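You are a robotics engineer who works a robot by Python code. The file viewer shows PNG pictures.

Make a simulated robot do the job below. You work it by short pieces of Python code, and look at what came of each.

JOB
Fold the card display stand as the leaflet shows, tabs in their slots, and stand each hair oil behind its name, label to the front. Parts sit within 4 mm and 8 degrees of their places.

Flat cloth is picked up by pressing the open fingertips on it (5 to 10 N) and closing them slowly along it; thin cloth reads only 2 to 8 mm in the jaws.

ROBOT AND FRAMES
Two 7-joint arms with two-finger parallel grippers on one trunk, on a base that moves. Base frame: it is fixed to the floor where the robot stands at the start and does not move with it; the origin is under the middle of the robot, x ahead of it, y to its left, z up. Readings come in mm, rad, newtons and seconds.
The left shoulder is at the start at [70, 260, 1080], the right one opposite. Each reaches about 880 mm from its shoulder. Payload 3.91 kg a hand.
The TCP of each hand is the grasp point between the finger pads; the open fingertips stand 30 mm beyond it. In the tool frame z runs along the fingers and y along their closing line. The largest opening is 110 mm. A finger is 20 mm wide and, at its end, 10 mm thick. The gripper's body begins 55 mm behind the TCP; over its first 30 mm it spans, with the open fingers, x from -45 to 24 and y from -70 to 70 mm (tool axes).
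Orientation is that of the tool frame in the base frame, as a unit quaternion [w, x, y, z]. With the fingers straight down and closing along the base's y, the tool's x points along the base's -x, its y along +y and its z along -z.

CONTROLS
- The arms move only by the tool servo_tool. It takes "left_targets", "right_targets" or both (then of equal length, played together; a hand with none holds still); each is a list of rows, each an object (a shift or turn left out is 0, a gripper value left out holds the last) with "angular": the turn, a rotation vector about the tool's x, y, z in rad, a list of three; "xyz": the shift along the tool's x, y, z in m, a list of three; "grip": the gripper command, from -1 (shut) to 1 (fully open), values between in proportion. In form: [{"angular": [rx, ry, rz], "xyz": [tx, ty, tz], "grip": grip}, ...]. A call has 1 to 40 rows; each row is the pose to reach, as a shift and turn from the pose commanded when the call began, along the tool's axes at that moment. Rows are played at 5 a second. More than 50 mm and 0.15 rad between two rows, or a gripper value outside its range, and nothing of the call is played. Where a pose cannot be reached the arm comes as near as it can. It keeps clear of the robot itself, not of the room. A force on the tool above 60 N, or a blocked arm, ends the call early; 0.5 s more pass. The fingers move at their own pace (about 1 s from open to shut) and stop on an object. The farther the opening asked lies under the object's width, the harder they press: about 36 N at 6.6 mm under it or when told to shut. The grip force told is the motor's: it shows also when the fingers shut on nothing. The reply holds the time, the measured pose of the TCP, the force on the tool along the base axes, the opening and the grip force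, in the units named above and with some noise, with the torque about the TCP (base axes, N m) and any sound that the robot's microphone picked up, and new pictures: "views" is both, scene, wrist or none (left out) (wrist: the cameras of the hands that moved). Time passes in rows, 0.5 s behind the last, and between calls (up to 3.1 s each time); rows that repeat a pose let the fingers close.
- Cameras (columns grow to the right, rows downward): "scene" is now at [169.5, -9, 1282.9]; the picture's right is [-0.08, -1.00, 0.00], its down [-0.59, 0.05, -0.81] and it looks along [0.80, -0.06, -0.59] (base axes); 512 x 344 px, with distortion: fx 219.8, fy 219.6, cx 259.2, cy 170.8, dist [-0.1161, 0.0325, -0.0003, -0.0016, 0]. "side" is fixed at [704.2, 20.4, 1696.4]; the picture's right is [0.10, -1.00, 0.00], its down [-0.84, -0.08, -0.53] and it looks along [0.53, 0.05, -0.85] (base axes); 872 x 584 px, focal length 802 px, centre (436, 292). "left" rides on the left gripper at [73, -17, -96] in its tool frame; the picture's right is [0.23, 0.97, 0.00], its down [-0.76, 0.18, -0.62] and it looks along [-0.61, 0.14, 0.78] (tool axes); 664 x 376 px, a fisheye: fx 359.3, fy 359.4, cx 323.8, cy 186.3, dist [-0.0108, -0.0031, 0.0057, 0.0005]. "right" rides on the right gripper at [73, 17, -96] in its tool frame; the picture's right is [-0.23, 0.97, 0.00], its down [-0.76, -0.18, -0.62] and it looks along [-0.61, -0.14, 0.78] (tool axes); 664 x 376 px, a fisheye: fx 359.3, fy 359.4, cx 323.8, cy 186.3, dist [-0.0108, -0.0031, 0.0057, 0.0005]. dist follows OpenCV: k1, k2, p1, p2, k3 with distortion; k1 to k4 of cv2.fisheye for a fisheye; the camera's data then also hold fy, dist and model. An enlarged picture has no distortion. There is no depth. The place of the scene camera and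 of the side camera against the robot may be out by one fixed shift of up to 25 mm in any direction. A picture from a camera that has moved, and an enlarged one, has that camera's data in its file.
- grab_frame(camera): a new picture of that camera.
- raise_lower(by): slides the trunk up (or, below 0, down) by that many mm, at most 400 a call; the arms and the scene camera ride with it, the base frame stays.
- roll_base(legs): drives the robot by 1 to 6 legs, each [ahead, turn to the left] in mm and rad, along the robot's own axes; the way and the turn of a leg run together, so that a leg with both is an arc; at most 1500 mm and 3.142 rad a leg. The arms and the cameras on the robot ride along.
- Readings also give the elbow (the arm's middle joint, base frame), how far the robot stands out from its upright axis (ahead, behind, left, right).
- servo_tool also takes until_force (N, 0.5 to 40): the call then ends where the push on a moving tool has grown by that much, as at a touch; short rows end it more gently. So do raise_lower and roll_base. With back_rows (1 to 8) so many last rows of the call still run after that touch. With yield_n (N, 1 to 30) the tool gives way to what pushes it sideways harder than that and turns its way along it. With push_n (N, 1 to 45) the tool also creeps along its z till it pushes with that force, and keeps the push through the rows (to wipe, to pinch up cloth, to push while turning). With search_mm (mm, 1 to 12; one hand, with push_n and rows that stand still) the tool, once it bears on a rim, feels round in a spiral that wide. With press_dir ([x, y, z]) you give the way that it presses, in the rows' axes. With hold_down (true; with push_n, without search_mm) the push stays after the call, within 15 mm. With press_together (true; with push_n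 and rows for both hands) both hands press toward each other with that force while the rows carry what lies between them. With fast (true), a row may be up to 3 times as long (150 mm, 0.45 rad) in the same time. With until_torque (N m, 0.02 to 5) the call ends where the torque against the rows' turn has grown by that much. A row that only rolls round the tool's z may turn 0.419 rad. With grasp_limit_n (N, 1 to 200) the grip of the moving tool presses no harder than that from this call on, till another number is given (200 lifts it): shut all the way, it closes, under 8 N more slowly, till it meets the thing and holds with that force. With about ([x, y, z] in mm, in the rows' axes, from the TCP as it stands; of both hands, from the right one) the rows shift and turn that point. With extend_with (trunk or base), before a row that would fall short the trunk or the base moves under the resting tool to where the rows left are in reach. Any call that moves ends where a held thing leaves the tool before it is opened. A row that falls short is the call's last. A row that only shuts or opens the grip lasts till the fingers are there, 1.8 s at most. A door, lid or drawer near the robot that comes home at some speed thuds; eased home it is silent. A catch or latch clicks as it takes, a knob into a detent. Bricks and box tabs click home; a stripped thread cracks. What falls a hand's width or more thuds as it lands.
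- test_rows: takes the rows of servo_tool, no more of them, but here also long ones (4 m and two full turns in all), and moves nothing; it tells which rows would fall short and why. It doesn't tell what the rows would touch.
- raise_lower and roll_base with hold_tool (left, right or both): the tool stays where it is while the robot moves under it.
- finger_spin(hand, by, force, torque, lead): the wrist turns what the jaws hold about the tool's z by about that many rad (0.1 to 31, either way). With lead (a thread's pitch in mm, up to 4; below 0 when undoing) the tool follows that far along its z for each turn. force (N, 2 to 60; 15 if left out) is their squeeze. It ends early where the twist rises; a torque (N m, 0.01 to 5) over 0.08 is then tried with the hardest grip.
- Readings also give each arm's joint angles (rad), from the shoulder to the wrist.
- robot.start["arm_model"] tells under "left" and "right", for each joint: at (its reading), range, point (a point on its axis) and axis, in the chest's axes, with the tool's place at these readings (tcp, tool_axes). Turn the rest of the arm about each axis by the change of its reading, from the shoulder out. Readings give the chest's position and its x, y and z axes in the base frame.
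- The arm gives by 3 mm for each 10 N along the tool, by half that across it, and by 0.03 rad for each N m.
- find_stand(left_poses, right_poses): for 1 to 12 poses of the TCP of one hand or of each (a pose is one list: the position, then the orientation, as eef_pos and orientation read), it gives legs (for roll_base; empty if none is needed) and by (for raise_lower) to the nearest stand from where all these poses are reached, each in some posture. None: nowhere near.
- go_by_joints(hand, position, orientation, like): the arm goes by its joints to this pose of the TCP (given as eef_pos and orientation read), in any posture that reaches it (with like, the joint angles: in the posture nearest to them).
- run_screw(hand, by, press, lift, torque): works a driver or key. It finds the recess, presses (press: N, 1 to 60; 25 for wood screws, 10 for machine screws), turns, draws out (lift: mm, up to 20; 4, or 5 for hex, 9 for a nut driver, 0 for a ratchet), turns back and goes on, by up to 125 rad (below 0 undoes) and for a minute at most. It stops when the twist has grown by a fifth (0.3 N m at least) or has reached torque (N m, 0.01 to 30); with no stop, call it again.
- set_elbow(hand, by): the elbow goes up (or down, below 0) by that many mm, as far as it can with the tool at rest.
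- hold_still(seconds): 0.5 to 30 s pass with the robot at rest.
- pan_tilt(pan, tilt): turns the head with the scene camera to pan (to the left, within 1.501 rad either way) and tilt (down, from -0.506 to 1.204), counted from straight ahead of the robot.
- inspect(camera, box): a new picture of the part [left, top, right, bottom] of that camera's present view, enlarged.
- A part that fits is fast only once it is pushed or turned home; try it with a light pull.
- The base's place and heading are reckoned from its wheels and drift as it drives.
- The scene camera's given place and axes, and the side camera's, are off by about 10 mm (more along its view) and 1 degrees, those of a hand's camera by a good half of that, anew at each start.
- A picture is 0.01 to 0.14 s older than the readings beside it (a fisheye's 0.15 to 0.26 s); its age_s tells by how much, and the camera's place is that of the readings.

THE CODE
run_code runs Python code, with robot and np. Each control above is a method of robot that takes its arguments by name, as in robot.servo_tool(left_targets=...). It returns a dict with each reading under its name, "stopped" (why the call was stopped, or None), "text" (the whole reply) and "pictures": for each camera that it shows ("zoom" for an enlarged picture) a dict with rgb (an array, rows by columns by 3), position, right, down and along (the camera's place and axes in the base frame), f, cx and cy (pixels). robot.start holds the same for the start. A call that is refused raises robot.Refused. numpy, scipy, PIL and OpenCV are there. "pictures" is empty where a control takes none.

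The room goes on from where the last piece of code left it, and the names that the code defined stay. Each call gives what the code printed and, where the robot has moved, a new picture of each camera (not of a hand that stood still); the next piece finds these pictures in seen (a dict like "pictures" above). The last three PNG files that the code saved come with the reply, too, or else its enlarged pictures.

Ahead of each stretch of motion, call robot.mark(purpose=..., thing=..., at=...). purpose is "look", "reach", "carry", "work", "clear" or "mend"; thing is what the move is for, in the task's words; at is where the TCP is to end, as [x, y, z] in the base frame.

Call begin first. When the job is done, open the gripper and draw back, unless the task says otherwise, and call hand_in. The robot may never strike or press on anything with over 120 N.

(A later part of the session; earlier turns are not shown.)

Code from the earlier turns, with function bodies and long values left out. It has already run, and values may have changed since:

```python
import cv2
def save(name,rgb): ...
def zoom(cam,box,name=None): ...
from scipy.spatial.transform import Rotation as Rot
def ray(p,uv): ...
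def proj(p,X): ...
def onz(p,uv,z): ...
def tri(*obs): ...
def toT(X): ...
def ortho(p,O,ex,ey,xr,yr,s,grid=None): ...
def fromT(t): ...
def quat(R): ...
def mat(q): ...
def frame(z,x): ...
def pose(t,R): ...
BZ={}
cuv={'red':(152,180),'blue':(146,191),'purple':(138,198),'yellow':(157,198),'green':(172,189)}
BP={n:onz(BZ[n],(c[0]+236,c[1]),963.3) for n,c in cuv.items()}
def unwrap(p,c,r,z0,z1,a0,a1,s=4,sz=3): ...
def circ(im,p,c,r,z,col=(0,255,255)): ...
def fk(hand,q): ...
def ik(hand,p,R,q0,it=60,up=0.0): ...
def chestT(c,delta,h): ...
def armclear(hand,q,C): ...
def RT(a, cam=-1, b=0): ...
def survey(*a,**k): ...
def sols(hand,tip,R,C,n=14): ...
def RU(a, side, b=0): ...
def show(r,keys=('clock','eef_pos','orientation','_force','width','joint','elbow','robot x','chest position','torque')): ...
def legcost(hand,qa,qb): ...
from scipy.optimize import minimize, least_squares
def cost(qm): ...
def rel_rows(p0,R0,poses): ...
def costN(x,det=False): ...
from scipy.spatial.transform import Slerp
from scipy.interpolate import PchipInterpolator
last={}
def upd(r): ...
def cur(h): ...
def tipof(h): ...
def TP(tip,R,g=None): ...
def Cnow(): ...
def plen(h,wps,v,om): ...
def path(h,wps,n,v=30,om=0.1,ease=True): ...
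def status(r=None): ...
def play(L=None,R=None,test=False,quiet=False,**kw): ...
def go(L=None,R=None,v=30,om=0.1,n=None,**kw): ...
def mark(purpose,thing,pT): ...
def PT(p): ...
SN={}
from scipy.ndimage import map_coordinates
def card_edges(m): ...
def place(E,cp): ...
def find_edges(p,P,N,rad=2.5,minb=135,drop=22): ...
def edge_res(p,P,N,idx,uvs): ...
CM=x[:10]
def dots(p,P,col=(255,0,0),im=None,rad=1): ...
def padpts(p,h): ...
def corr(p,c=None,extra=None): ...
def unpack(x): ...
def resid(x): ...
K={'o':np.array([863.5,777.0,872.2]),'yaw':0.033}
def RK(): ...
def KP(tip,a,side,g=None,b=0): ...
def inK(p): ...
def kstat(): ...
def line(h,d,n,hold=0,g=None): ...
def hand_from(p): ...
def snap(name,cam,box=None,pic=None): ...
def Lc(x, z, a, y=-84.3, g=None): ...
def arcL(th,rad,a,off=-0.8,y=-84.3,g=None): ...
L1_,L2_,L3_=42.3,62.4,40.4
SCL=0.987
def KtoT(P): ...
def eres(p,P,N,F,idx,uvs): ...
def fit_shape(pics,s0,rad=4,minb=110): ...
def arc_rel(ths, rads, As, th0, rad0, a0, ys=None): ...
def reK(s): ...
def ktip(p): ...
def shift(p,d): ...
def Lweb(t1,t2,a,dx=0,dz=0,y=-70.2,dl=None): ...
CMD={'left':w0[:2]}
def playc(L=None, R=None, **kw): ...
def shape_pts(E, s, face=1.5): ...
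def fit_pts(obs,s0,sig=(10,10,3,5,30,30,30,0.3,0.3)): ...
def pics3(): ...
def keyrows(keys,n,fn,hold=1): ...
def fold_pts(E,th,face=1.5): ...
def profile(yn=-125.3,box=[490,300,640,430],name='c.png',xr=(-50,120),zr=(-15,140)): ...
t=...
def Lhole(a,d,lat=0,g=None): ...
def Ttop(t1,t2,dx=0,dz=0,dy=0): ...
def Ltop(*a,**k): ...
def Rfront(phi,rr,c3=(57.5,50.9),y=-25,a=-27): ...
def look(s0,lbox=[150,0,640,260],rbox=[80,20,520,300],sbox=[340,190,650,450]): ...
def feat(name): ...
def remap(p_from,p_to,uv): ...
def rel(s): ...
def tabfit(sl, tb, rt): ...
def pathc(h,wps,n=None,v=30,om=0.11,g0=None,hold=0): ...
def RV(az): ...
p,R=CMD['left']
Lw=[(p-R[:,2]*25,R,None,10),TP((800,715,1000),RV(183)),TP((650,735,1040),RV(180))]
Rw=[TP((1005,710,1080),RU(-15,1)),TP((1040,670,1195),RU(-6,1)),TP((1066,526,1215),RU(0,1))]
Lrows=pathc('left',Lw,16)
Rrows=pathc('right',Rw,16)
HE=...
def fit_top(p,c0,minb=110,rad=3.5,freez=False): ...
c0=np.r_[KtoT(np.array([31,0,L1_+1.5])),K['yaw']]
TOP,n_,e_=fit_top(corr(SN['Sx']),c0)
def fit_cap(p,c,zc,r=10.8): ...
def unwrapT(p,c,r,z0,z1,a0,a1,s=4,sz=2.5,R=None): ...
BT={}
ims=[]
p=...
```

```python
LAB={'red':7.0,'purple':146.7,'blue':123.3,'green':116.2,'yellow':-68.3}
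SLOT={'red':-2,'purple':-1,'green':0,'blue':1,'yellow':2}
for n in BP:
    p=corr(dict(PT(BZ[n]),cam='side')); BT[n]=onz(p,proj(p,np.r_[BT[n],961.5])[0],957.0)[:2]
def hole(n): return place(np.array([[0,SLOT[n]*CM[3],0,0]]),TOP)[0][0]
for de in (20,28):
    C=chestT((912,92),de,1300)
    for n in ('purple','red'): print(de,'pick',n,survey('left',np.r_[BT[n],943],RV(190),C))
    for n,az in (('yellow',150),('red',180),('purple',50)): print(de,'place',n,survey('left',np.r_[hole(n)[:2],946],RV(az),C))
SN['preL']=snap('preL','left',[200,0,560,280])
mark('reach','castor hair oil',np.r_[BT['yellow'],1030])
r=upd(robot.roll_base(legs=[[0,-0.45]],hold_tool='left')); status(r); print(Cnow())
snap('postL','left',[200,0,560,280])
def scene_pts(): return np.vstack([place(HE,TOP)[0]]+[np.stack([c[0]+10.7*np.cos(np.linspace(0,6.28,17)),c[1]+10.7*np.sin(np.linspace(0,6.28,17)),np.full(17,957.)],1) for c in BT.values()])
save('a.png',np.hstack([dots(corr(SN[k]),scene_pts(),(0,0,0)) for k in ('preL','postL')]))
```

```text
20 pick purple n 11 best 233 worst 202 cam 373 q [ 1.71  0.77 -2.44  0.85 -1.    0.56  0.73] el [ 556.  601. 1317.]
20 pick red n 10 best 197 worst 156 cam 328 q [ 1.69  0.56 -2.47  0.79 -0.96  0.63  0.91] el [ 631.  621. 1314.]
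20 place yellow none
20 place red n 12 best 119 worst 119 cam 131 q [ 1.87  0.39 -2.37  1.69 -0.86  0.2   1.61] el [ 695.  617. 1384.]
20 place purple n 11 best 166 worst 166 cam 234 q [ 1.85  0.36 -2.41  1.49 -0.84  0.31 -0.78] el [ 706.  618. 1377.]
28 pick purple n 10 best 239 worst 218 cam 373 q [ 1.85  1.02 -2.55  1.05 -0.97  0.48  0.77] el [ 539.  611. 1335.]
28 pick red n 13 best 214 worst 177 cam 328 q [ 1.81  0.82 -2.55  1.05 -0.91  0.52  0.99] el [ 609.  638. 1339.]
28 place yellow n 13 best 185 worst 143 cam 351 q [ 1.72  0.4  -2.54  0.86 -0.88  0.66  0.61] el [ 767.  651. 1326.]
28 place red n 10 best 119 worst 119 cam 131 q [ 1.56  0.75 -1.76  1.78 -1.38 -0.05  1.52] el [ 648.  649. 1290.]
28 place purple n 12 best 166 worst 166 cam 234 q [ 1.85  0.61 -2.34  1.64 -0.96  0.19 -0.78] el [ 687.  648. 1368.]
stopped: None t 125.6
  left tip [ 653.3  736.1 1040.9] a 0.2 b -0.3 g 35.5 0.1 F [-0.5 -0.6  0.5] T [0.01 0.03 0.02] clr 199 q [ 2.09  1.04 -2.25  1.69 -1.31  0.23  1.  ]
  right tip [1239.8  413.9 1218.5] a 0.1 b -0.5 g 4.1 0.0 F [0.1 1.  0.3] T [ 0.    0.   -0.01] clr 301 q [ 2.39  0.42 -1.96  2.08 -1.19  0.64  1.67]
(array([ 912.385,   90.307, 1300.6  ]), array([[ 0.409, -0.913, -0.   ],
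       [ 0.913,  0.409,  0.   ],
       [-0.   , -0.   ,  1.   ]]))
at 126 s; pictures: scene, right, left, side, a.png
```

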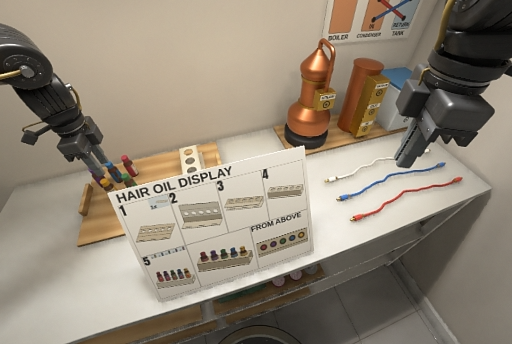

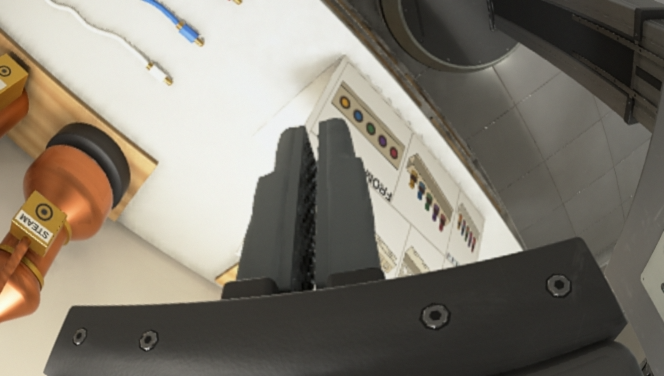

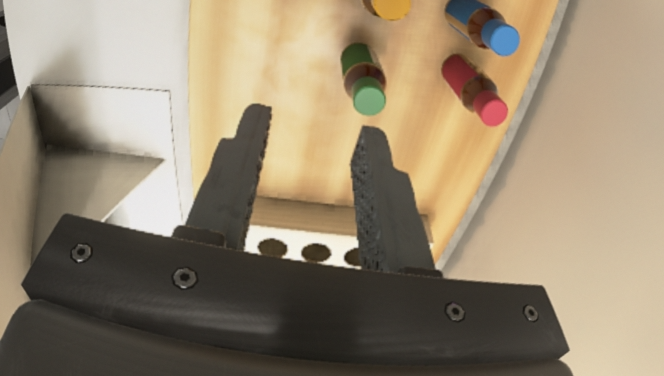

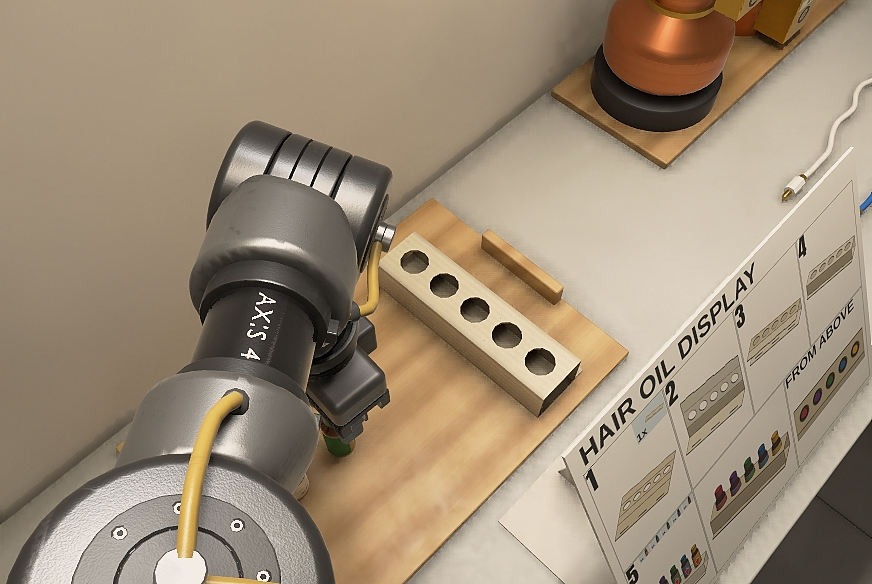

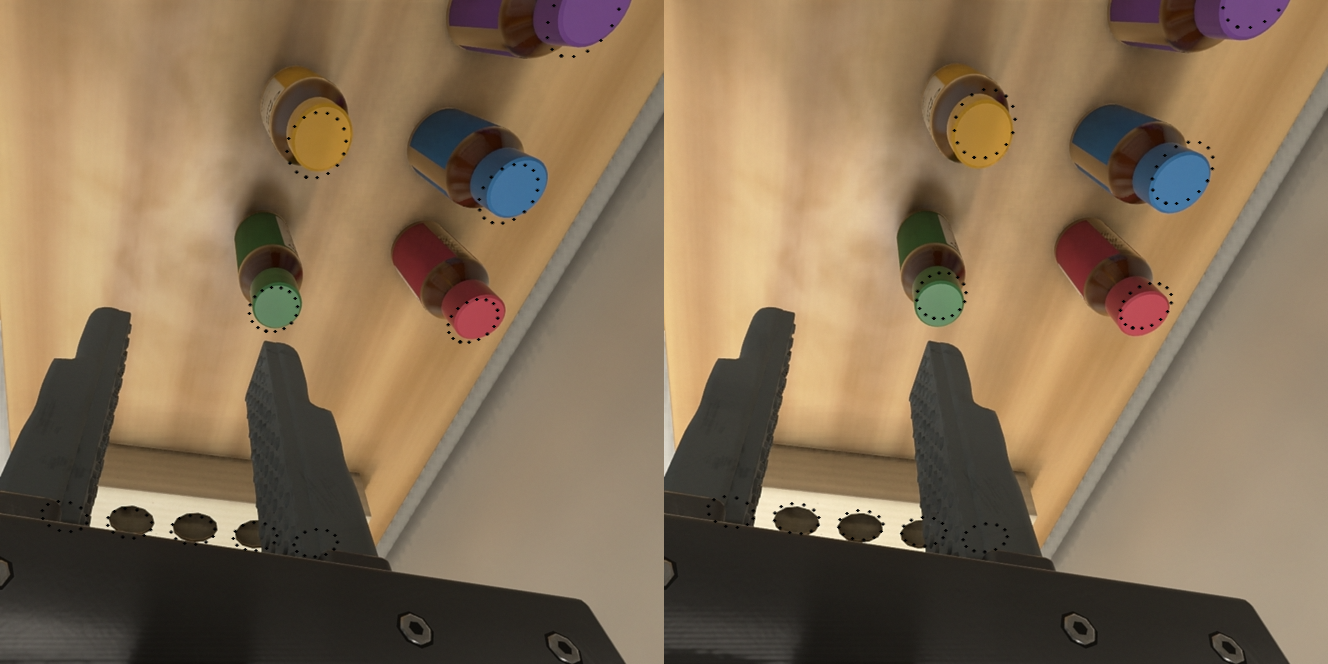

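```python
def fit_cap2(p,c,zc=956.0,r=10.77):
    im=cv2.GaussianBlur(np.asarray(p['rgb']).astype(float),(0,0),0.8); c=np.array(c[:2],float)
    for it in range(4):
        uv0=proj(p,np.r_[c,zc])[0]; ref=im[int(uv0[1])-2:int(uv0[1])+3,int(uv0[0])-2:int(uv0[0])+3].mean((0,1)); ref/=ref.sum()
        pts=[]; away=np.arctan2(*(c-p['position'][:2])[::-1])
        for a in away+np.radians(np.arange(-80,81,8)):
            d=np.array([np.cos(a),np.sin(a),0]); ts=np.linspace(4,17,260); uv=proj(p,np.r_[c,zc]+ts[:,None]*d)
            v=np.stack([map_coordinates(im[:,:,k],[uv[:,1],uv[:,0]],order=1) for k in range(3)],1)+1e-6; v/=v.sum(1,keepdims=True)
            e=np.linalg.norm(v-ref,axis=1); j=np.argmax(e>0.06)
            if j>0:
                th=e[j:j+25].max()/2; j=np.argmax(e>max(th,0.045)); pts.append(c+ts[j]*d[:2])
        pts=np.array(pts); o=least_squares(lambda v:np.r_[np.linalg.norm(pts-v[:2],axis=1)-v[2],(v[2]-r)*0.5],[*c,r],loss='soft_l1' if it<2 else 'cauchy',f_scale=0.1); c=o.x[:2]
    return c,o.x[2],np.median(np.abs(o.fun))
for k in ('preL','postL'):
    for n in ('yellow','green','blue','red'):
        c,r_,e=fit_cap2(corr(SN[k]),BT[n]); print(k,n,c-BT[n],r_,e)
OFF=np.array([2.8,-0.3,0])   # reading minus map
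CMD['left']=(SN['postL']['hands']['left'][0][0]*0.5+cur('left')[0]*0.5,RV(180))
def VP(xy,z,az,g=None,v=30): return (*TP(np.r_[xy[:2],z]+OFF,RV(az),g),v)
print(robot.test_rows(left_targets=rel_rows(*CMD['left'],[VP(BT['yellow'],942,150),VP(hole('yellow'),1005,223),VP(hole('yellow'),943,223),VP(BT['blue'],1000,170),VP(BT['blue'],942,170),VP(hole('blue'),1000,51),VP(hole('blue'),943,51),VP(BT['purple'],942,185),VP(hole('purple'),943,43),VP(BT['red'],942,10),VP(hole('red'),943,8)]))['text'])
rows=pathc('left',[VP(BT['yellow']+[8,-5],1005,155,38,20),VP(BT['yellow'],972,150,38,15)])
mark('reach','castor hair oil',VP(BT['yellow'],942,150)[0])
def kstat(): pass
r=playc(rows)
def see_cap(n,name='a.png',c0=None):
    p=corr(snap('cap','left',[210,20,430,200])); t,R=SN['cap']['hands']['left'][0]; tip=t+30*R[:,2]
    c,r_,e=fit_cap2(p,BT[n]+OFF[:2] if c0 is None else c0); zc=p['position'][2]-(p['position'][2]-956)*10.77/r_
    print('cap',c,'r %.2f e %.2f'%(r_,e),'rim z by size %.1f'%zc,'tip',tip,'cap-tip',c-tip[:2],'az %.1f'%np.degrees(np.arctan2(R[1,0],R[0,0])),'zaxis',R[:,2])
    im=np.array(p['rgb']).copy(); circ(im,p,c,r_,956,(0,255,255)); circ(im,p,c,r_,941,(0,255,255)); circ(im,p,c,15.6,874,(255,0,0)); save(name,im)
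    return c-tip[:2]
d=see_cap('yellow')
```

```text
preL yellow [-2.701  1.32 ] 11.096798305973724 0.02387521661862646
preL green [-1.713  1.291] 10.510282703958568 0.005796095963338743
preL blue [-2.771  2.3  ] 10.88199519961302 0.01193717441110298
preL red [-2.141  2.329] 10.894952650587229 0.0075411857726779274
postL yellow [3.393 0.591] 11.079573208835697 0.008353128035672341
postL green [4.322 0.609] 10.502510393820828 0.021502907275975147
postL blue [3.305 1.419] 10.858363297647028 0.017225366662247943
postL red [3.867 1.482] 10.878570930583875 0.00497477058788931
every row is in reach
stopped: None t 128.0
  >> left joints allow a turn about the tool's z of: [3.316, -2.793]
  left tip [604.9 768.3 972.9] a 0.3 b -0.4 g 38.4 0.1 F [-0.2  1.   0.5] T [-0.02  0.02  0.  ] clr 239 q [ 1.87  1.07 -2.22  1.45 -1.21  0.19  0.26]
  right tip [1240.2  413.9 1218.3] a 0.1 b -0.5 g 4.1 0.1 F [0.2 0.4 0.9] T [ 0.01 -0.   -0.04] clr 300 q [ 2.39  0.42 -1.96  2.08 -1.19  0.64  1.67]
cap [624.    760.441] r 10.78 e 0.09 rim z by size 956.1 tip [603.654 768.357 969.365] cap-tip [20.346 -7.916] az 149.7 zaxis [ 0.002 -0.006 -1.   ]
at 128 s; pictures: scene, left, side, a.png
```

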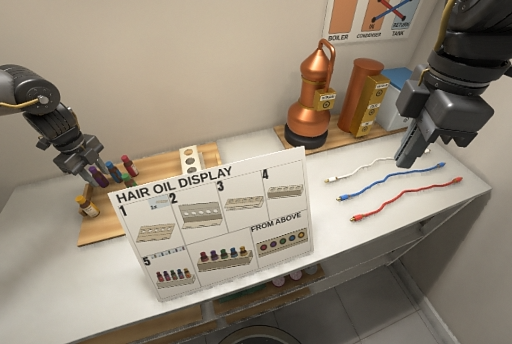

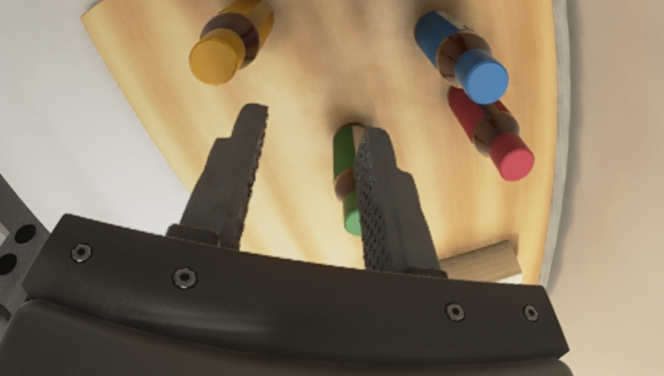

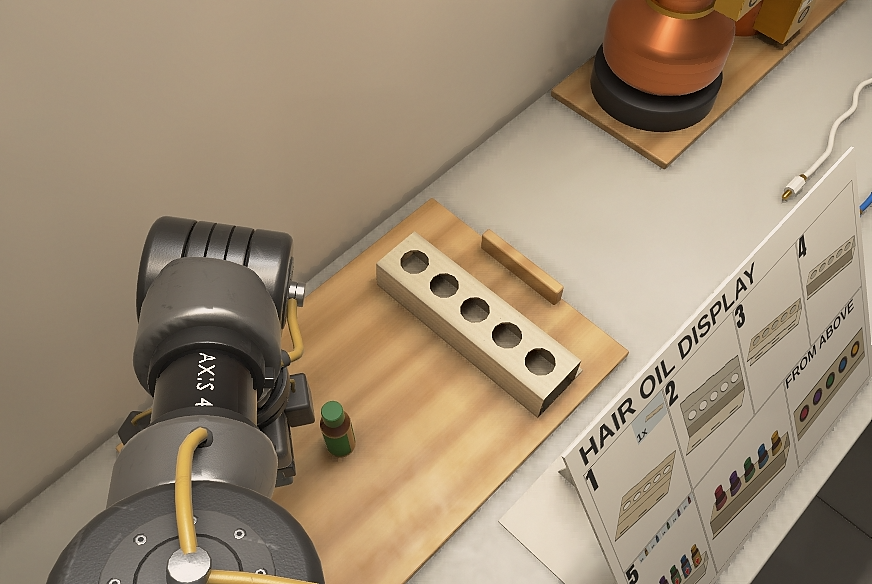

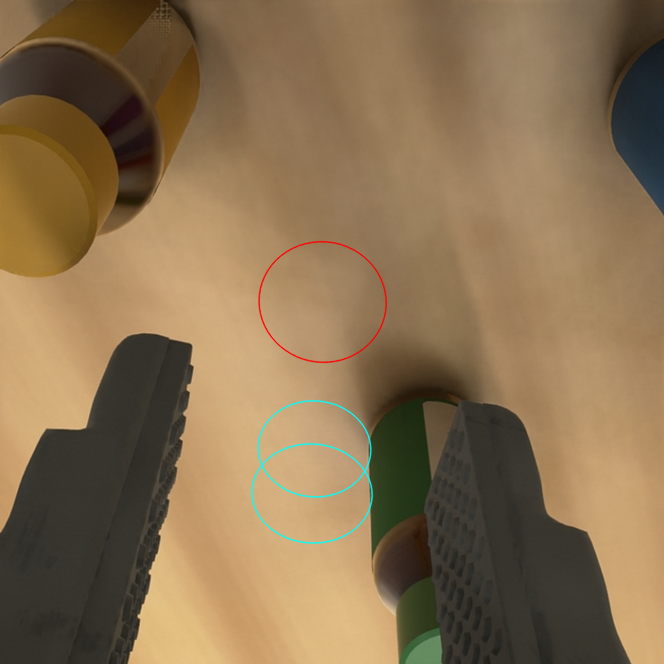

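```python
print(r['text'])
for w in rows: print(np.round(w[0]+30*w[1][:,2],1),np.round(w[1][:,2],3),w[2])
a=snap('x','scene',[60,130,160,230]); b=snap('cap2','left',[150,0,560,250])
save('a.png',a['rgb']); save('b.png',dots(corr(b),scene_pts()+OFF,(0,0,0)))
pf=corr(snap('Lf','left',pic=seen['left']))
for n,uv in {'yellow':(213,62),'blue':(486,82),'red':(516,163),'green':(355,222)}.items(): print(n,onz(pf,uv,957),BT[n]+OFF[:2])
```

```text
clock: 128.0
left_eef_pos: [959.6, 188.3, 1002.9]
left_orientation: [0.002, 0.58, 0.814, -0.004]
left_force: [0.5, 0.9, 0.5]
left_wrist_torque: [0.0, 0.03, 0.0]
left_width: 38.4
left_finger_force: 0.1
left_joint angles: [1.873, 1.068, -2.22, 1.447, -1.21, 0.194, 0.257]
left_elbow: [748.5, 116.4, 1344.9]
right_eef_pos: [1210.3, -494.7, 1248.3]
right_orientation: [0.004, 0.833, -0.554, 0.0]
right_force: [0.4, 0.2, 0.9]
right_wrist_torque: [0.01, -0.01, -0.04]
right_width: 4.1
right_finger_force: 0.1
right_joint angles: [2.389, 0.421, -1.958, 2.077, -1.187, 0.641, 1.674]
right_elbow: [1210.3, -738.1, 1552.5]
left joints allow a turn about the tool's z of: [3.316, -2.793]
trunk travel left (down, up): [-810.0, 130.0]
robot x, y, heading: [751.3, -524.3, 0.436]
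stands out: [552.0, 284.0, 660.0, 460.0]
chest position: [749.5, -525.7, 1301.0]
chest axes: [[0.9047, 0.426, -0.0001], [-0.426, 0.9047, 0.0], [0.0001, 0.0001, 1.0]]
head pan, tilt: [0.15, 0.85]
[ 648.9  739.3 1038.4] [ 0.  0. -1.] 35.71308672464964
[ 639.3  745.4 1033.7] [ 0.  0. -1.] 36.13926017394893
[ 628.7  752.  1026.7] [ 0.  0. -1.] 36.67197698557304
[ 620.   757.5 1018.6] [ 0.  0. -1.] 37.204693797197145
[ 613.4  761.7 1009.6] [ 0.  0. -1.] 37.73741060882125
[608.9 764.5 999.8] [ 0.  0. -1.] 38.0
[605.3 766.8 988.1] [ 0.  0. -1.] 38.0
[603.5 767.9 977.5] [ 0.  0. -1.] 38.0
[603.  768.2 972. ] [ 0.  0. -1.] 38.0
yellow [562.295 736.494 957.   ] [603.017 768.19 ]
blue [603.894 848.49  957.   ] [601.481 846.019]
red [654.481 864.174 957.   ] [652.81  862.072]
green [669.554 770.732 957.   ] [668.646 773.065]
at 128 s; pictures: a.png, b.png
```

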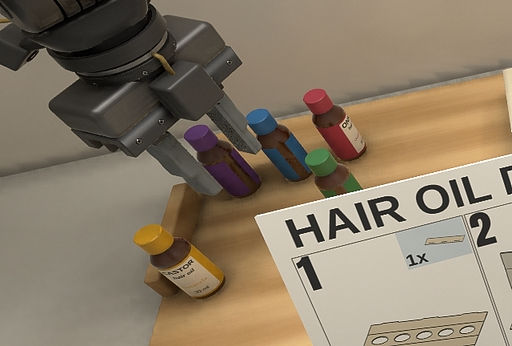

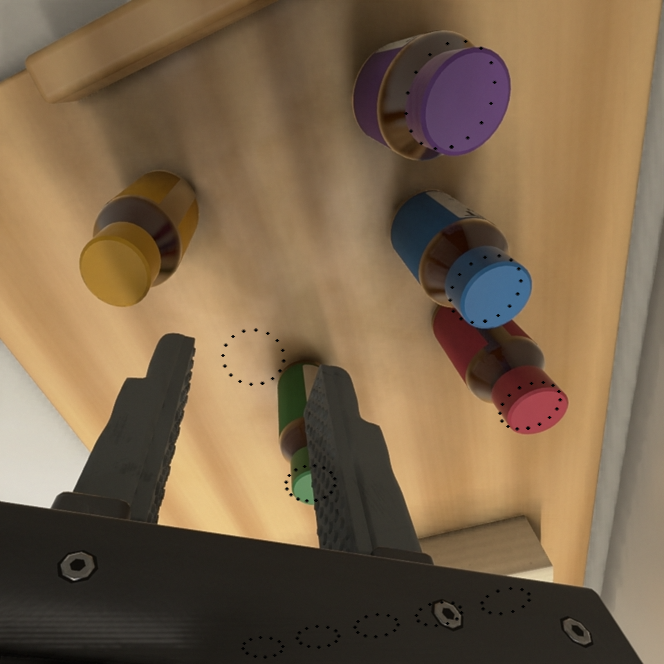

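```python
pb=corr(SN['cap2'])
for n in ('blue','red','purple'):
    c,r_,e=fit_cap2(pb,BT[n]+OFF[:2]); print(n,c-BT[n],r_,e)
c,r_,e=fit_cap2(pb,[562.3,736.5]); print('yellow',c,r_,e)
u1=unwrapT(pb,c,15.65,872,940,20,220)
BT['yellow']=c-OFF[:2]
rows=pathc('left',[VP(BT['yellow']+[12,10],976,150,38,15),VP(BT['yellow'],973,150,38,12)])
mark('reach','castor hair oil',VP(BT['yellow'],942,150)[0])
r=playc(rows)
d=see_cap('yellow')
t,R=SN['cap']['hands']['left'][0]
save('b.png',np.vstack([u1,unwrapT(corr(SN['cap']),(t+30*R[:,2])[:2]+d,15.65,872,940,20,220)]))
```

```text
blue [6.291 2.714] 11.413252092196435 0.08257342024926739
red [7.132 3.111] 10.807126796457029 0.029984447702098294
purple [5.403 3.433] 11.050075114931495 0.026081883994292454
yellow [562.537 736.026] 11.015100052175159 0.032721868617244354
stopped: None t 129.6
  >> left joints allow a turn about the tool's z of: [3.142, -2.793]
  left tip [562.6 737.7 972.8] a 0.3 b -0.4 g 38.4 0.0 F [-1.   0.2 -0.3] T [-0.03  0.01  0.  ] clr 240 q [ 1.93  1.21 -2.22  1.55 -1.26  0.13  0.21]
  right tip [1240.   414.  1218.4] a 0.1 b -0.5 g 4.1 0.0 F [-0.1  1.1  0.5] T [-0.02 -0.01  0.  ] clr 299 q [ 2.39  0.42 -1.96  2.08 -1.19  0.64  1.67]
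Traceback (most recent call last):
  File "code80", line 10, in <module>
    d=see_cap('yellow')
  File "code78", line 27, in see_cap
    c,r_,e=fit_cap2(p,BT[n]+OFF[:2] if c0 is None else c0); zc=p['position'][2]-(p['position'][2]-956)*10.77/r_
           ~~~~~~~~^^^^^^^^^^^^^^^^^^^^^^^^^^^^^^^^^^^^^^^
  File "code78", line 12, in fit_cap2
    pts=np.array(pts); o=least_squares(lambda v:np.r_[np.linalg.norm(pts-v[:2],axis=1)-v[2],(v[2]-r)*0.5],[*c,r],loss='soft_l1' if it<2 else 'cauchy',f_scale=0.1); c=o.x[:2]
                         ~~~~~~~~~~~~~^^^^^^^^^^^^^^^^^^^^^^^^^^^^^^^^^^^^^^^^^^^^^^^^^^^^^^^^^^^^^^^^^^^^^^^^^^^^^^^^^^^^^^^^^^^^^^^^^^^^^^^^^^^^^^^^^^^^^^^^^^^^
  File "code78", line 12, in <lambda>
    pts=np.array(pts); o=least_squares(lambda v:np.r_[np.linalg.norm(pts-v[:2],axis=1)-v[2],(v[2]-r)*0.5],[*c,r],loss='soft_l1' if it<2 else 'cauchy',f_scale=0.1); c=o.x[:2]
                                                                     ~~~^~~~~~
ValueError: operands could not be broadcast together with shapes (0,) (2,)
at 130 s; pictures: scene, left, side, 238_zoom.png
```

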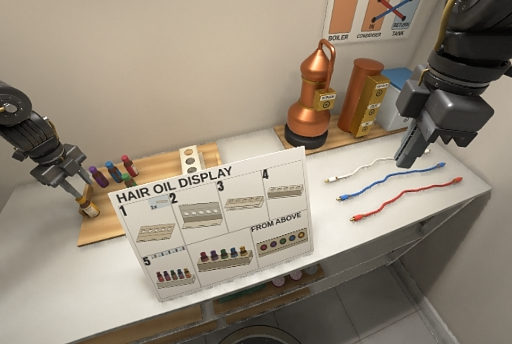

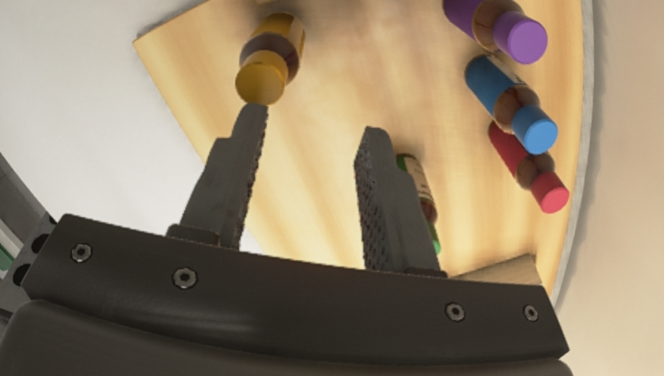

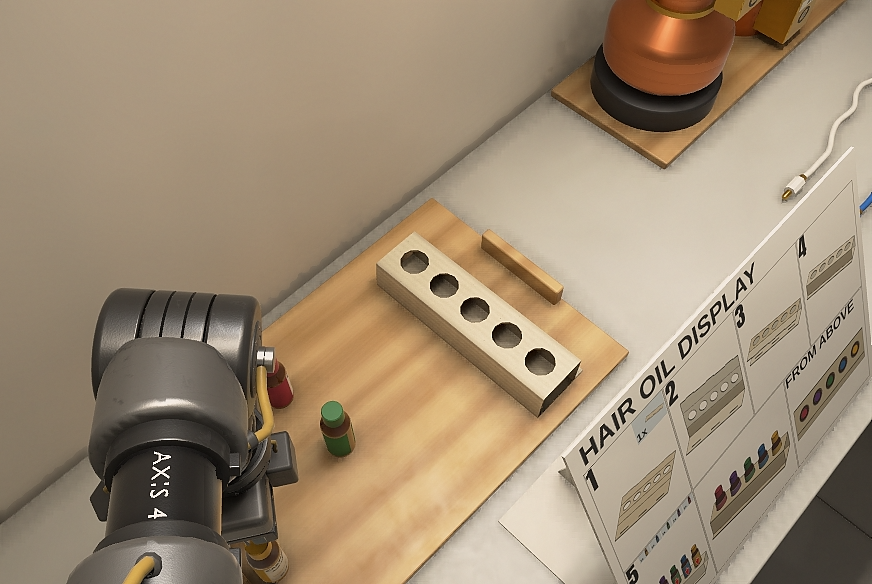

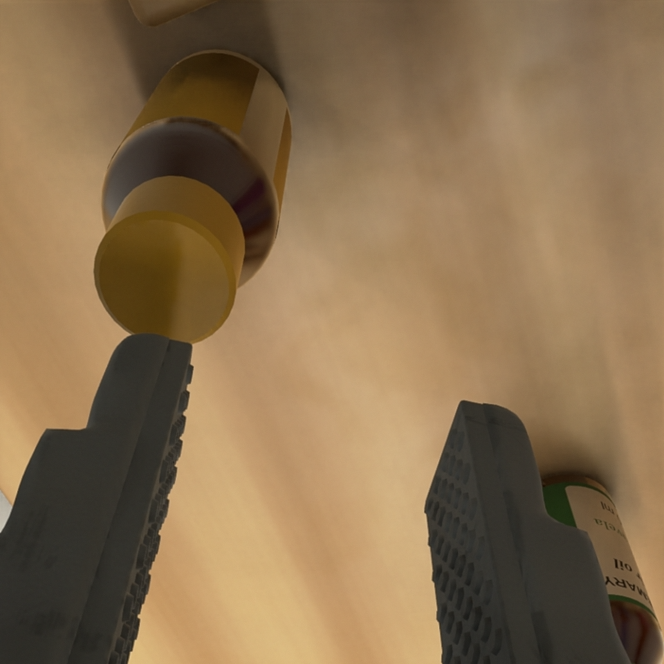

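```python
p=corr(SN['cap']); c1=onz(p,(164,276),957); print(c1)
r=upd(robot.hold_still(seconds=1.0)); status(r)
p=corr(snap('cap','left',[210,20,430,200]))
c,r_,e=fit_cap2(p,c1); print(c,r_,e)
im=np.array(p['rgb']).copy(); circ(im,p,c,r_,956,(0,255,255)); circ(im,p,c,r_,941,(0,255,255)); circ(im,p,c,15.6,874,(255,0,0)); save('a.png',im)
save('b.png',np.vstack([u1,unwrapT(p,c,15.65,872,940,20,220)]))
save('c.png',snap('x','scene',[60,130,160,230])['rgb'])
```

```text
[537.599 719.51  957.   ]
stopped: None t 130.6
  left tip [562.7 737.7 972.8] a 0.3 b -0.4 g 38.4 0.0 F [ 0.9 -0.6  0.4] T [-0.01  0.   -0.01] clr 240 q [ 1.93  1.21 -2.22  1.55 -1.26  0.14  0.21]
  right tip [1240.1  414.  1218.3] a 0.1 b -0.5 g 4.1 0.1 F [-0.3  0.4 -0.3] T [ 0.01 -0.01  0.01] clr 299 q [ 2.39  0.42 -1.96  2.08 -1.19  0.64  1.67]
[541.396 715.207] 5.93058559956537 0.34585792677722216
at 131 s; pictures: scene, side, a.png, b.png, c.png
```

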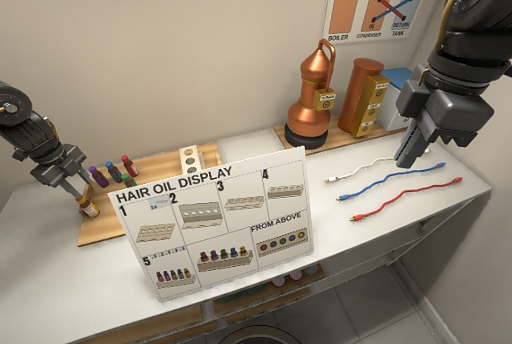

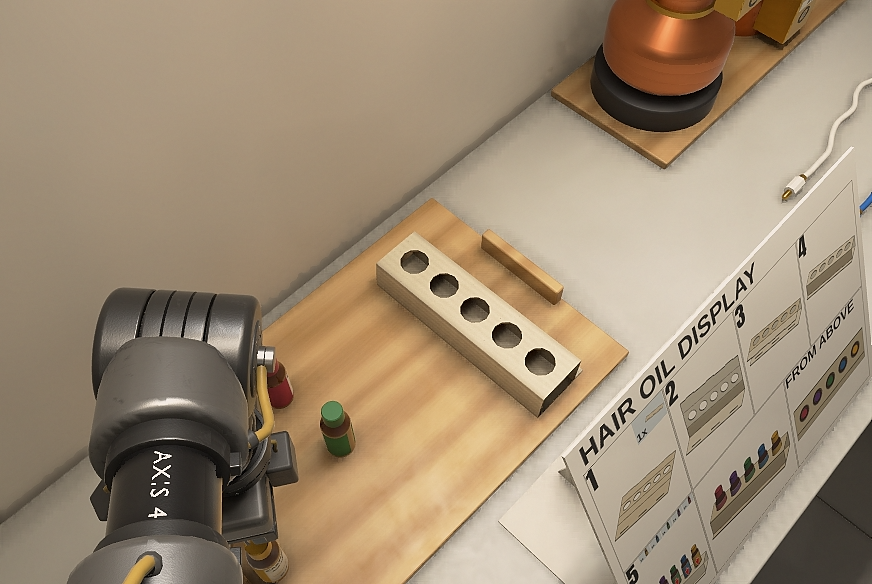

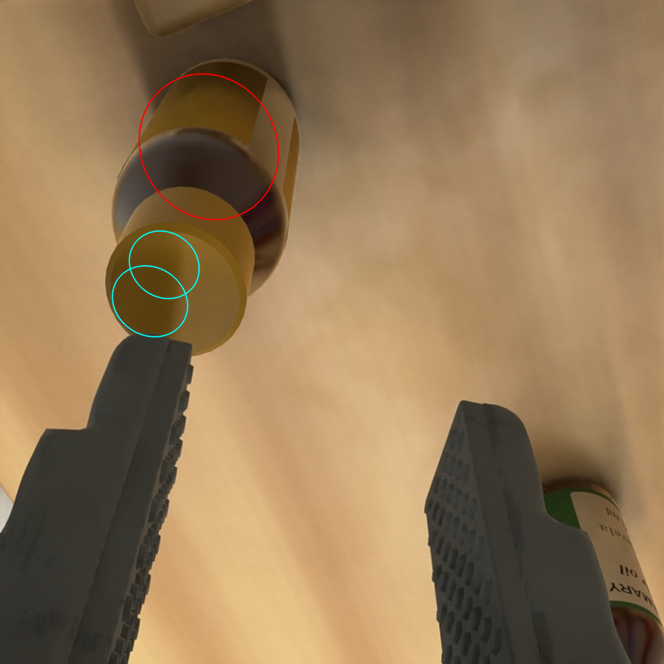

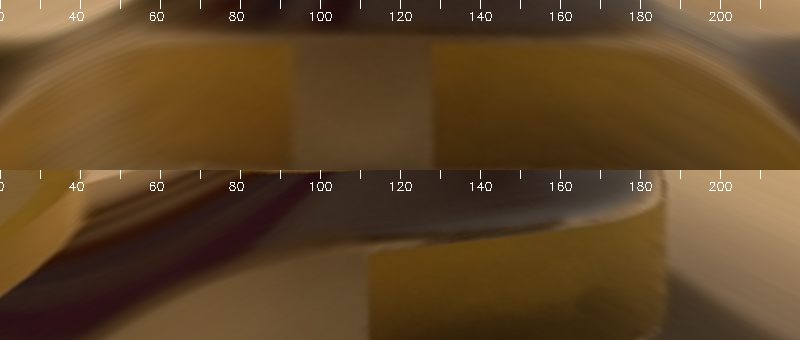

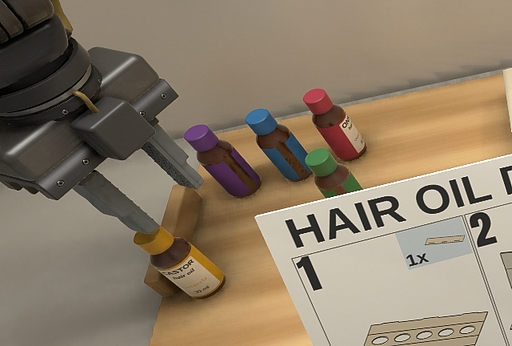

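```python
def fit_cap2(p,c,zc=956.0,r=10.77,arc=95):
    im=cv2.GaussianBlur(np.asarray(p['rgb']).astype(float),(0,0),1.0)+2; im=im/im.sum(2,keepdims=True); c=np.array(c[:2],float); r0=r
    for it,rad in enumerate((4.5,2.5,1.2,0.8)):
        pts=[]; away=np.arctan2(*(c-p['position'][:2])[::-1])
        for a in away+np.radians(np.linspace(-arc,arc,31)):
            d=np.array([np.cos(a),np.sin(a),0]); ts=np.arange(r-rad,r+rad,0.04); uv=proj(p,np.r_[c,zc]+ts[:,None]*d)
            v=np.stack([map_coordinates(im[:,:,k],[uv[:,1],uv[:,0]],order=1) for k in range(3)],1)
            j=np.argmax(np.linalg.norm(v[10:]-v[:-10],axis=1))+5; pts.append(c+ts[j]*d[:2])
        pts=np.array(pts); o=least_squares(lambda v:np.r_[np.linalg.norm(pts-v[:2],axis=1)-v[2],(v[2]-r0)*(3 if it==0 else 0.5)],[*c,r],loss='soft_l1' if it<1 else 'cauchy',f_scale=0.15); c=o.x[:2]; r=o.x[2]
    return c,r,np.median(np.abs(o.fun))
c,r_,e=fit_cap2(p,onz(p,(176,290),957)); print(c,r_,e)
save('b.png',unwrapT(p,c,15.65,872,940,20,220))
BT['yellow']=c-OFF[:2]
t,R=SN['cap']['hands']['left'][0]; print('reading-cmd',t-CMD['left'][0]); CMD['left']=(t,CMD['left'][1])
rows=pathc('left',[VP(BT['yellow'],968,150,38,10)],hold=2)
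mark('reach','castor hair oil',VP(BT['yellow'],942,150)[0])
r=playc(rows)
d=see_cap('yellow')
```

```text
[541.032 719.958] 10.98723916145159 0.10876674109828244
reading-cmd [-0.436  0.892 -1.08 ]
stopped: None t 131.6
  >> left joints allow a turn about the tool's z of: [3.142, -2.793]
  left tip [541.5 719.2 968.4] a 0.3 b -0.4 g 38.4 0.0 F [ 0.6  0.  -0.4] T [0.01 0.02 0.  ] clr 244 q [ 1.94  1.28 -2.22  1.6  -1.28  0.1   0.18]
  right tip [1240.   414.  1218.4] a 0.1 b -0.5 g 4.1 0.2 F [ 0.4 -0.9 -0.5] T [-0.02  0.02  0.  ] clr 299 q [ 2.39  0.42 -1.96  2.08 -1.19  0.64  1.67]
cap [541.366 720.887] r 10.94 e 0.04 rim z by size 958.2 tip [541.071 719.217 967.688] cap-tip [0.295 1.67 ] az 149.6 zaxis [ 0.001 -0.005 -1.   ]
at 132 s; pictures: scene, left, side, b.png, a.png
```

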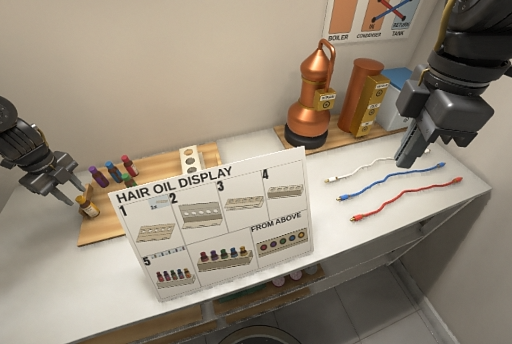

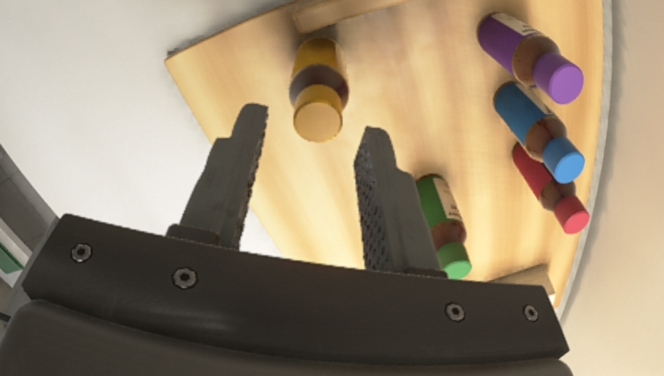

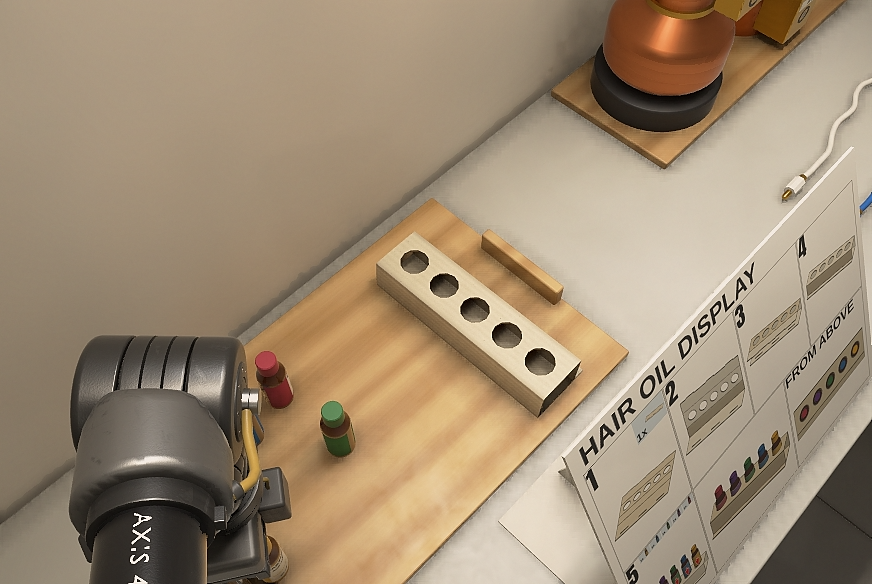

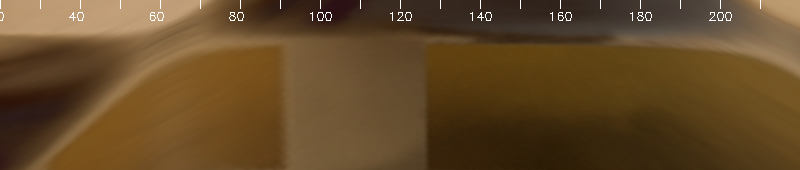

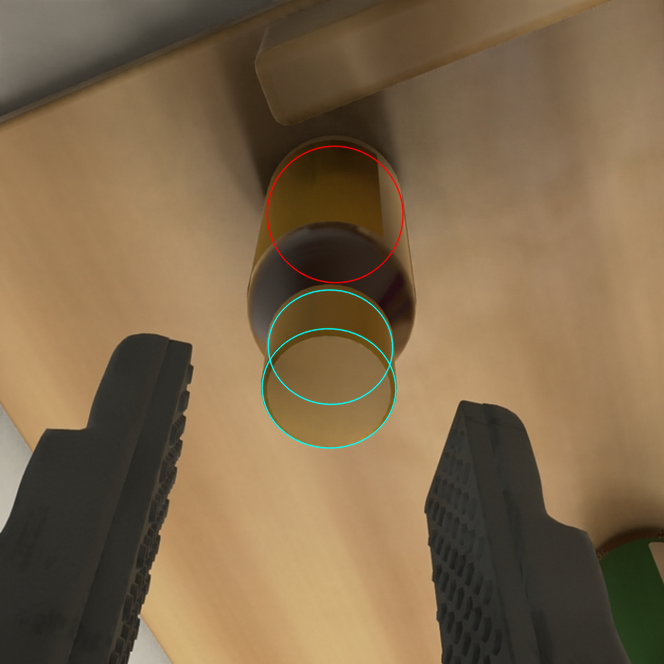

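```python
p=corr(SN['cap']); t,R=SN['cap']['hands']['left'][0]; tip=t+30*R[:,2]
b=onz(p,(333,136),873.5); dd=b[:2]-p['position'][:2]; cb=b[:2]+15.3*dd/np.linalg.norm(dd); print('by bottom',cb)
uvc=proj(p,np.r_[tip[:2]+d,956])[0]
for z in (956,958,960,962): print(z,onz(p,uvc,z))
ZR=959.5
d=onz(p,uvc,ZR)[:2]-tip[:2]
def descend_grip(n,d,ztip=944.5):
    p0,R=CMD['left']; dz=ztip-(p0[2]-30)
    rows=[(p0+np.r_[d*min(1,2.2*f),dz*f],R,g) for f,g in [(0.15,38),(0.45,36),(0.75,33),(0.93,30),(1,28)]]
    rows+=[(*rows[-1][:2],0),(*rows[-1][:2],0)]
    mark('reach',NAME[n],rows[-1][0]); return playc(rows,grasp_limit_n=20)
NAME={'yellow':'castor hair oil','blue':'mint hair oil','green':'rosemary hair oil','purple':'lavender hair oil','red':'onion hair oil'}
r=descend_grip('yellow',d)
p=corr(snap('held','left',[210,20,430,200])); t,R=SN['held']['hands']['left'][0]; tip=t+30*R[:,2]
c,r_,e=fit_cap2(p,tip[:2],ZR,10.65,arc=55); print(c-tip[:2],r_,e,tip)
im=np.array(p['rgb']).copy(); circ(im,p,c,r_,ZR,(0,255,255)); circ(im,p,c,15.3,873.5,(255,0,0)); save('a.png',im)
save('b.png',unwrapT(p,c,15.5,872,940,60,240))
```

```text
by bottom [538.916 720.416]
956 [541.361 720.883 956.   ]
958 [540.331 721.246 958.   ]
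960 [539.301 721.609 960.   ]
962 [538.271 721.972 962.   ]
stopped: None t 134.0
  >> left joints allow a turn about the tool's z of: [3.142, -2.793]
  left tip [540.4 722.4 945.3] a 0.2 b -0.6 g 20.7 17.9 F [ 0.7 -0.2 -0.3] T [-0.   -0.01 -0.02] clr 247 q [ 1.87  1.27 -2.22  1.56 -1.21  0.1   0.17]
  right tip [1240.1  413.9 1218.3] a 0.1 b -0.5 g 4.1 0.0 F [ 0.3 -0.3  0.5] T [-0.02 -0.04  0.02] clr 300 q [ 2.39  0.42 -1.96  2.08 -1.19  0.64  1.67]
[ 0.363 -0.425] 10.808604261999237 0.03783584643661353 [540.212 722.04  943.912]
at 134 s; pictures: scene, left, side, a.png, b.png
```

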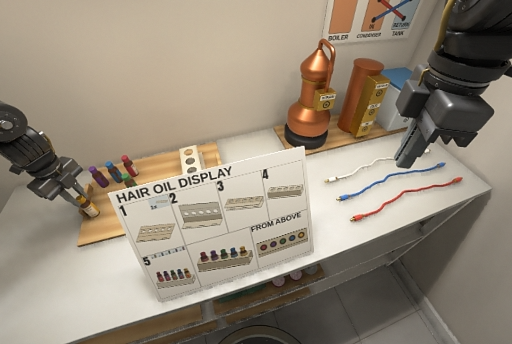

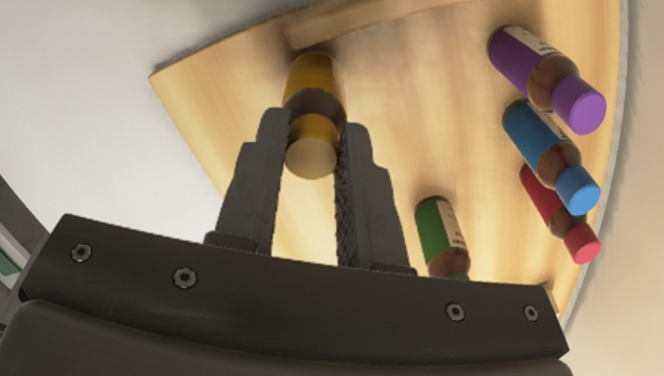

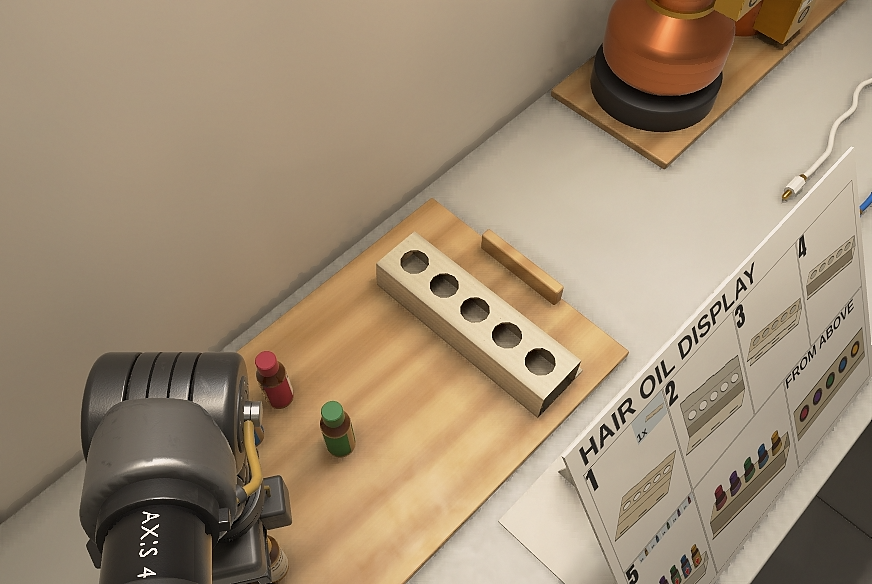

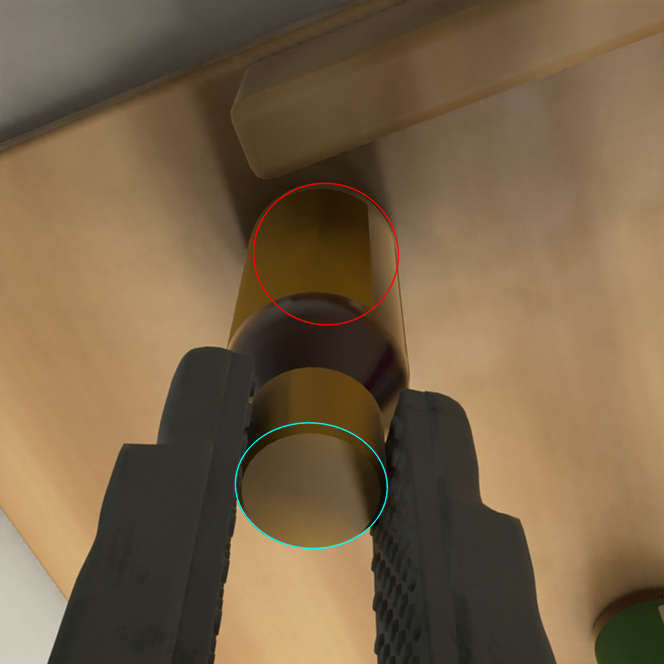

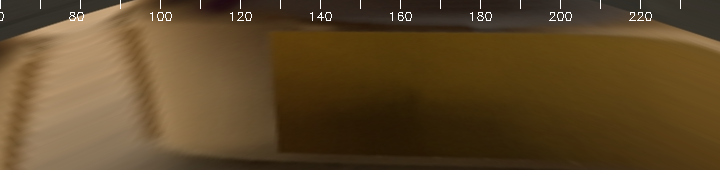

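```python
OFF=np.array([3.5,0.8,0])
H=hole('yellow'); p0=CMD['left'][0]-OFF
rows=pathc('left',[VP(p0+[4,-1,0],972,152,None,14),VP((665,712),1004,180),VP((775,785),1010,208),VP(H+[-8,-7,0],1006,225,None,25),VP(H,995,225,None,8)],hold=2)
mark('carry',NAME['yellow'],VP(H,947,225)[0])
r=playc(rows)
def see_hole(n,box=[120,0,560,230],rad=5):
    p=corr(snap('hole','left',box)); t,R=SN['hole']['hands']['left'][0]; tip=t+30*R[:,2]
    c,k,e=fit_top(p,TOP[:4]+np.r_[OFF,0],rad=rad); c,k,e=fit_top(p,c,rad=2); cz,_,ez_=fit_top(p,c,rad=2,freez=True)
    Hh=place(np.array([[0,SLOT[n]*CM[3],0,0]]),c)[0][0]; Hz=place(np.array([[0,SLOT[n]*CM[3],0,0]]),cz)[0][0]
    bot=tip+R[:,2]*70.5
    print('top',c-TOP,k,e,'free z',cz-TOP,ez_); print('hole',Hh,Hz,'bottom on axis',bot,'hole-bottom',Hh-bot,'zaxis',R[:,2],'az %.1f'%np.degrees(np.arctan2(R[1,0],R[0,0])))
    im=dots(p,place(HE,c)[0]); q=corr(snap('hole2','left',[250,20,390,120])); im2=dots(q,place(HE,c)[0],rad=2); circ(im2,q,bot,15.3,bot[2],(0,255,255))
    save('a.png',np.hstack([im,im2])); return Hh,bot,c
Hh,bot,c=see_hole('yellow')
uv=proj(corr(SN['Sx']),bot)[0]; save('b.png',snap('x','side',[350,170,500,300])['rgb'])
```

```text
stopped: None t 138.5
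  >> left joints allow a turn about the tool's z of: [4.712, -1.571]
  left tip [864.2 873.6 996. ] a 0.3 b -0.0 g 20.7 17.9 F [ 0.3 -0.1 -0.8] T [ 0.01 -0.01 -0.02] clr 174 q [ 1.66  0.21 -2.38  0.46 -1.24  0.74  1.54]
  right tip [1240.3  414.2 1218.2] a 0.1 b -0.5 g 4.1 0.0 F [-0.2  0.2  0.6] T [0.03 0.01 0.  ] clr 299 q [ 2.39  0.42 -1.96  2.08 -1.18  0.64  1.67]
top [ 6.394 -1.935  0.    -0.007  0.   ] 29 0.20086434485925397 free z [ 6.59  -2.054 -0.832 -0.007  0.   ] 0.09698486455063299
hole [866.258 872.002 917.4  ] [866.452 871.883 916.568] bottom on axis [864.995 870.966 925.595] hole-bottom [ 1.263  1.035 -8.195] zaxis [ 0.004 -0.003 -1.   ] az -135.7
at 139 s; pictures: scene, left, side, a.png, b.png
```

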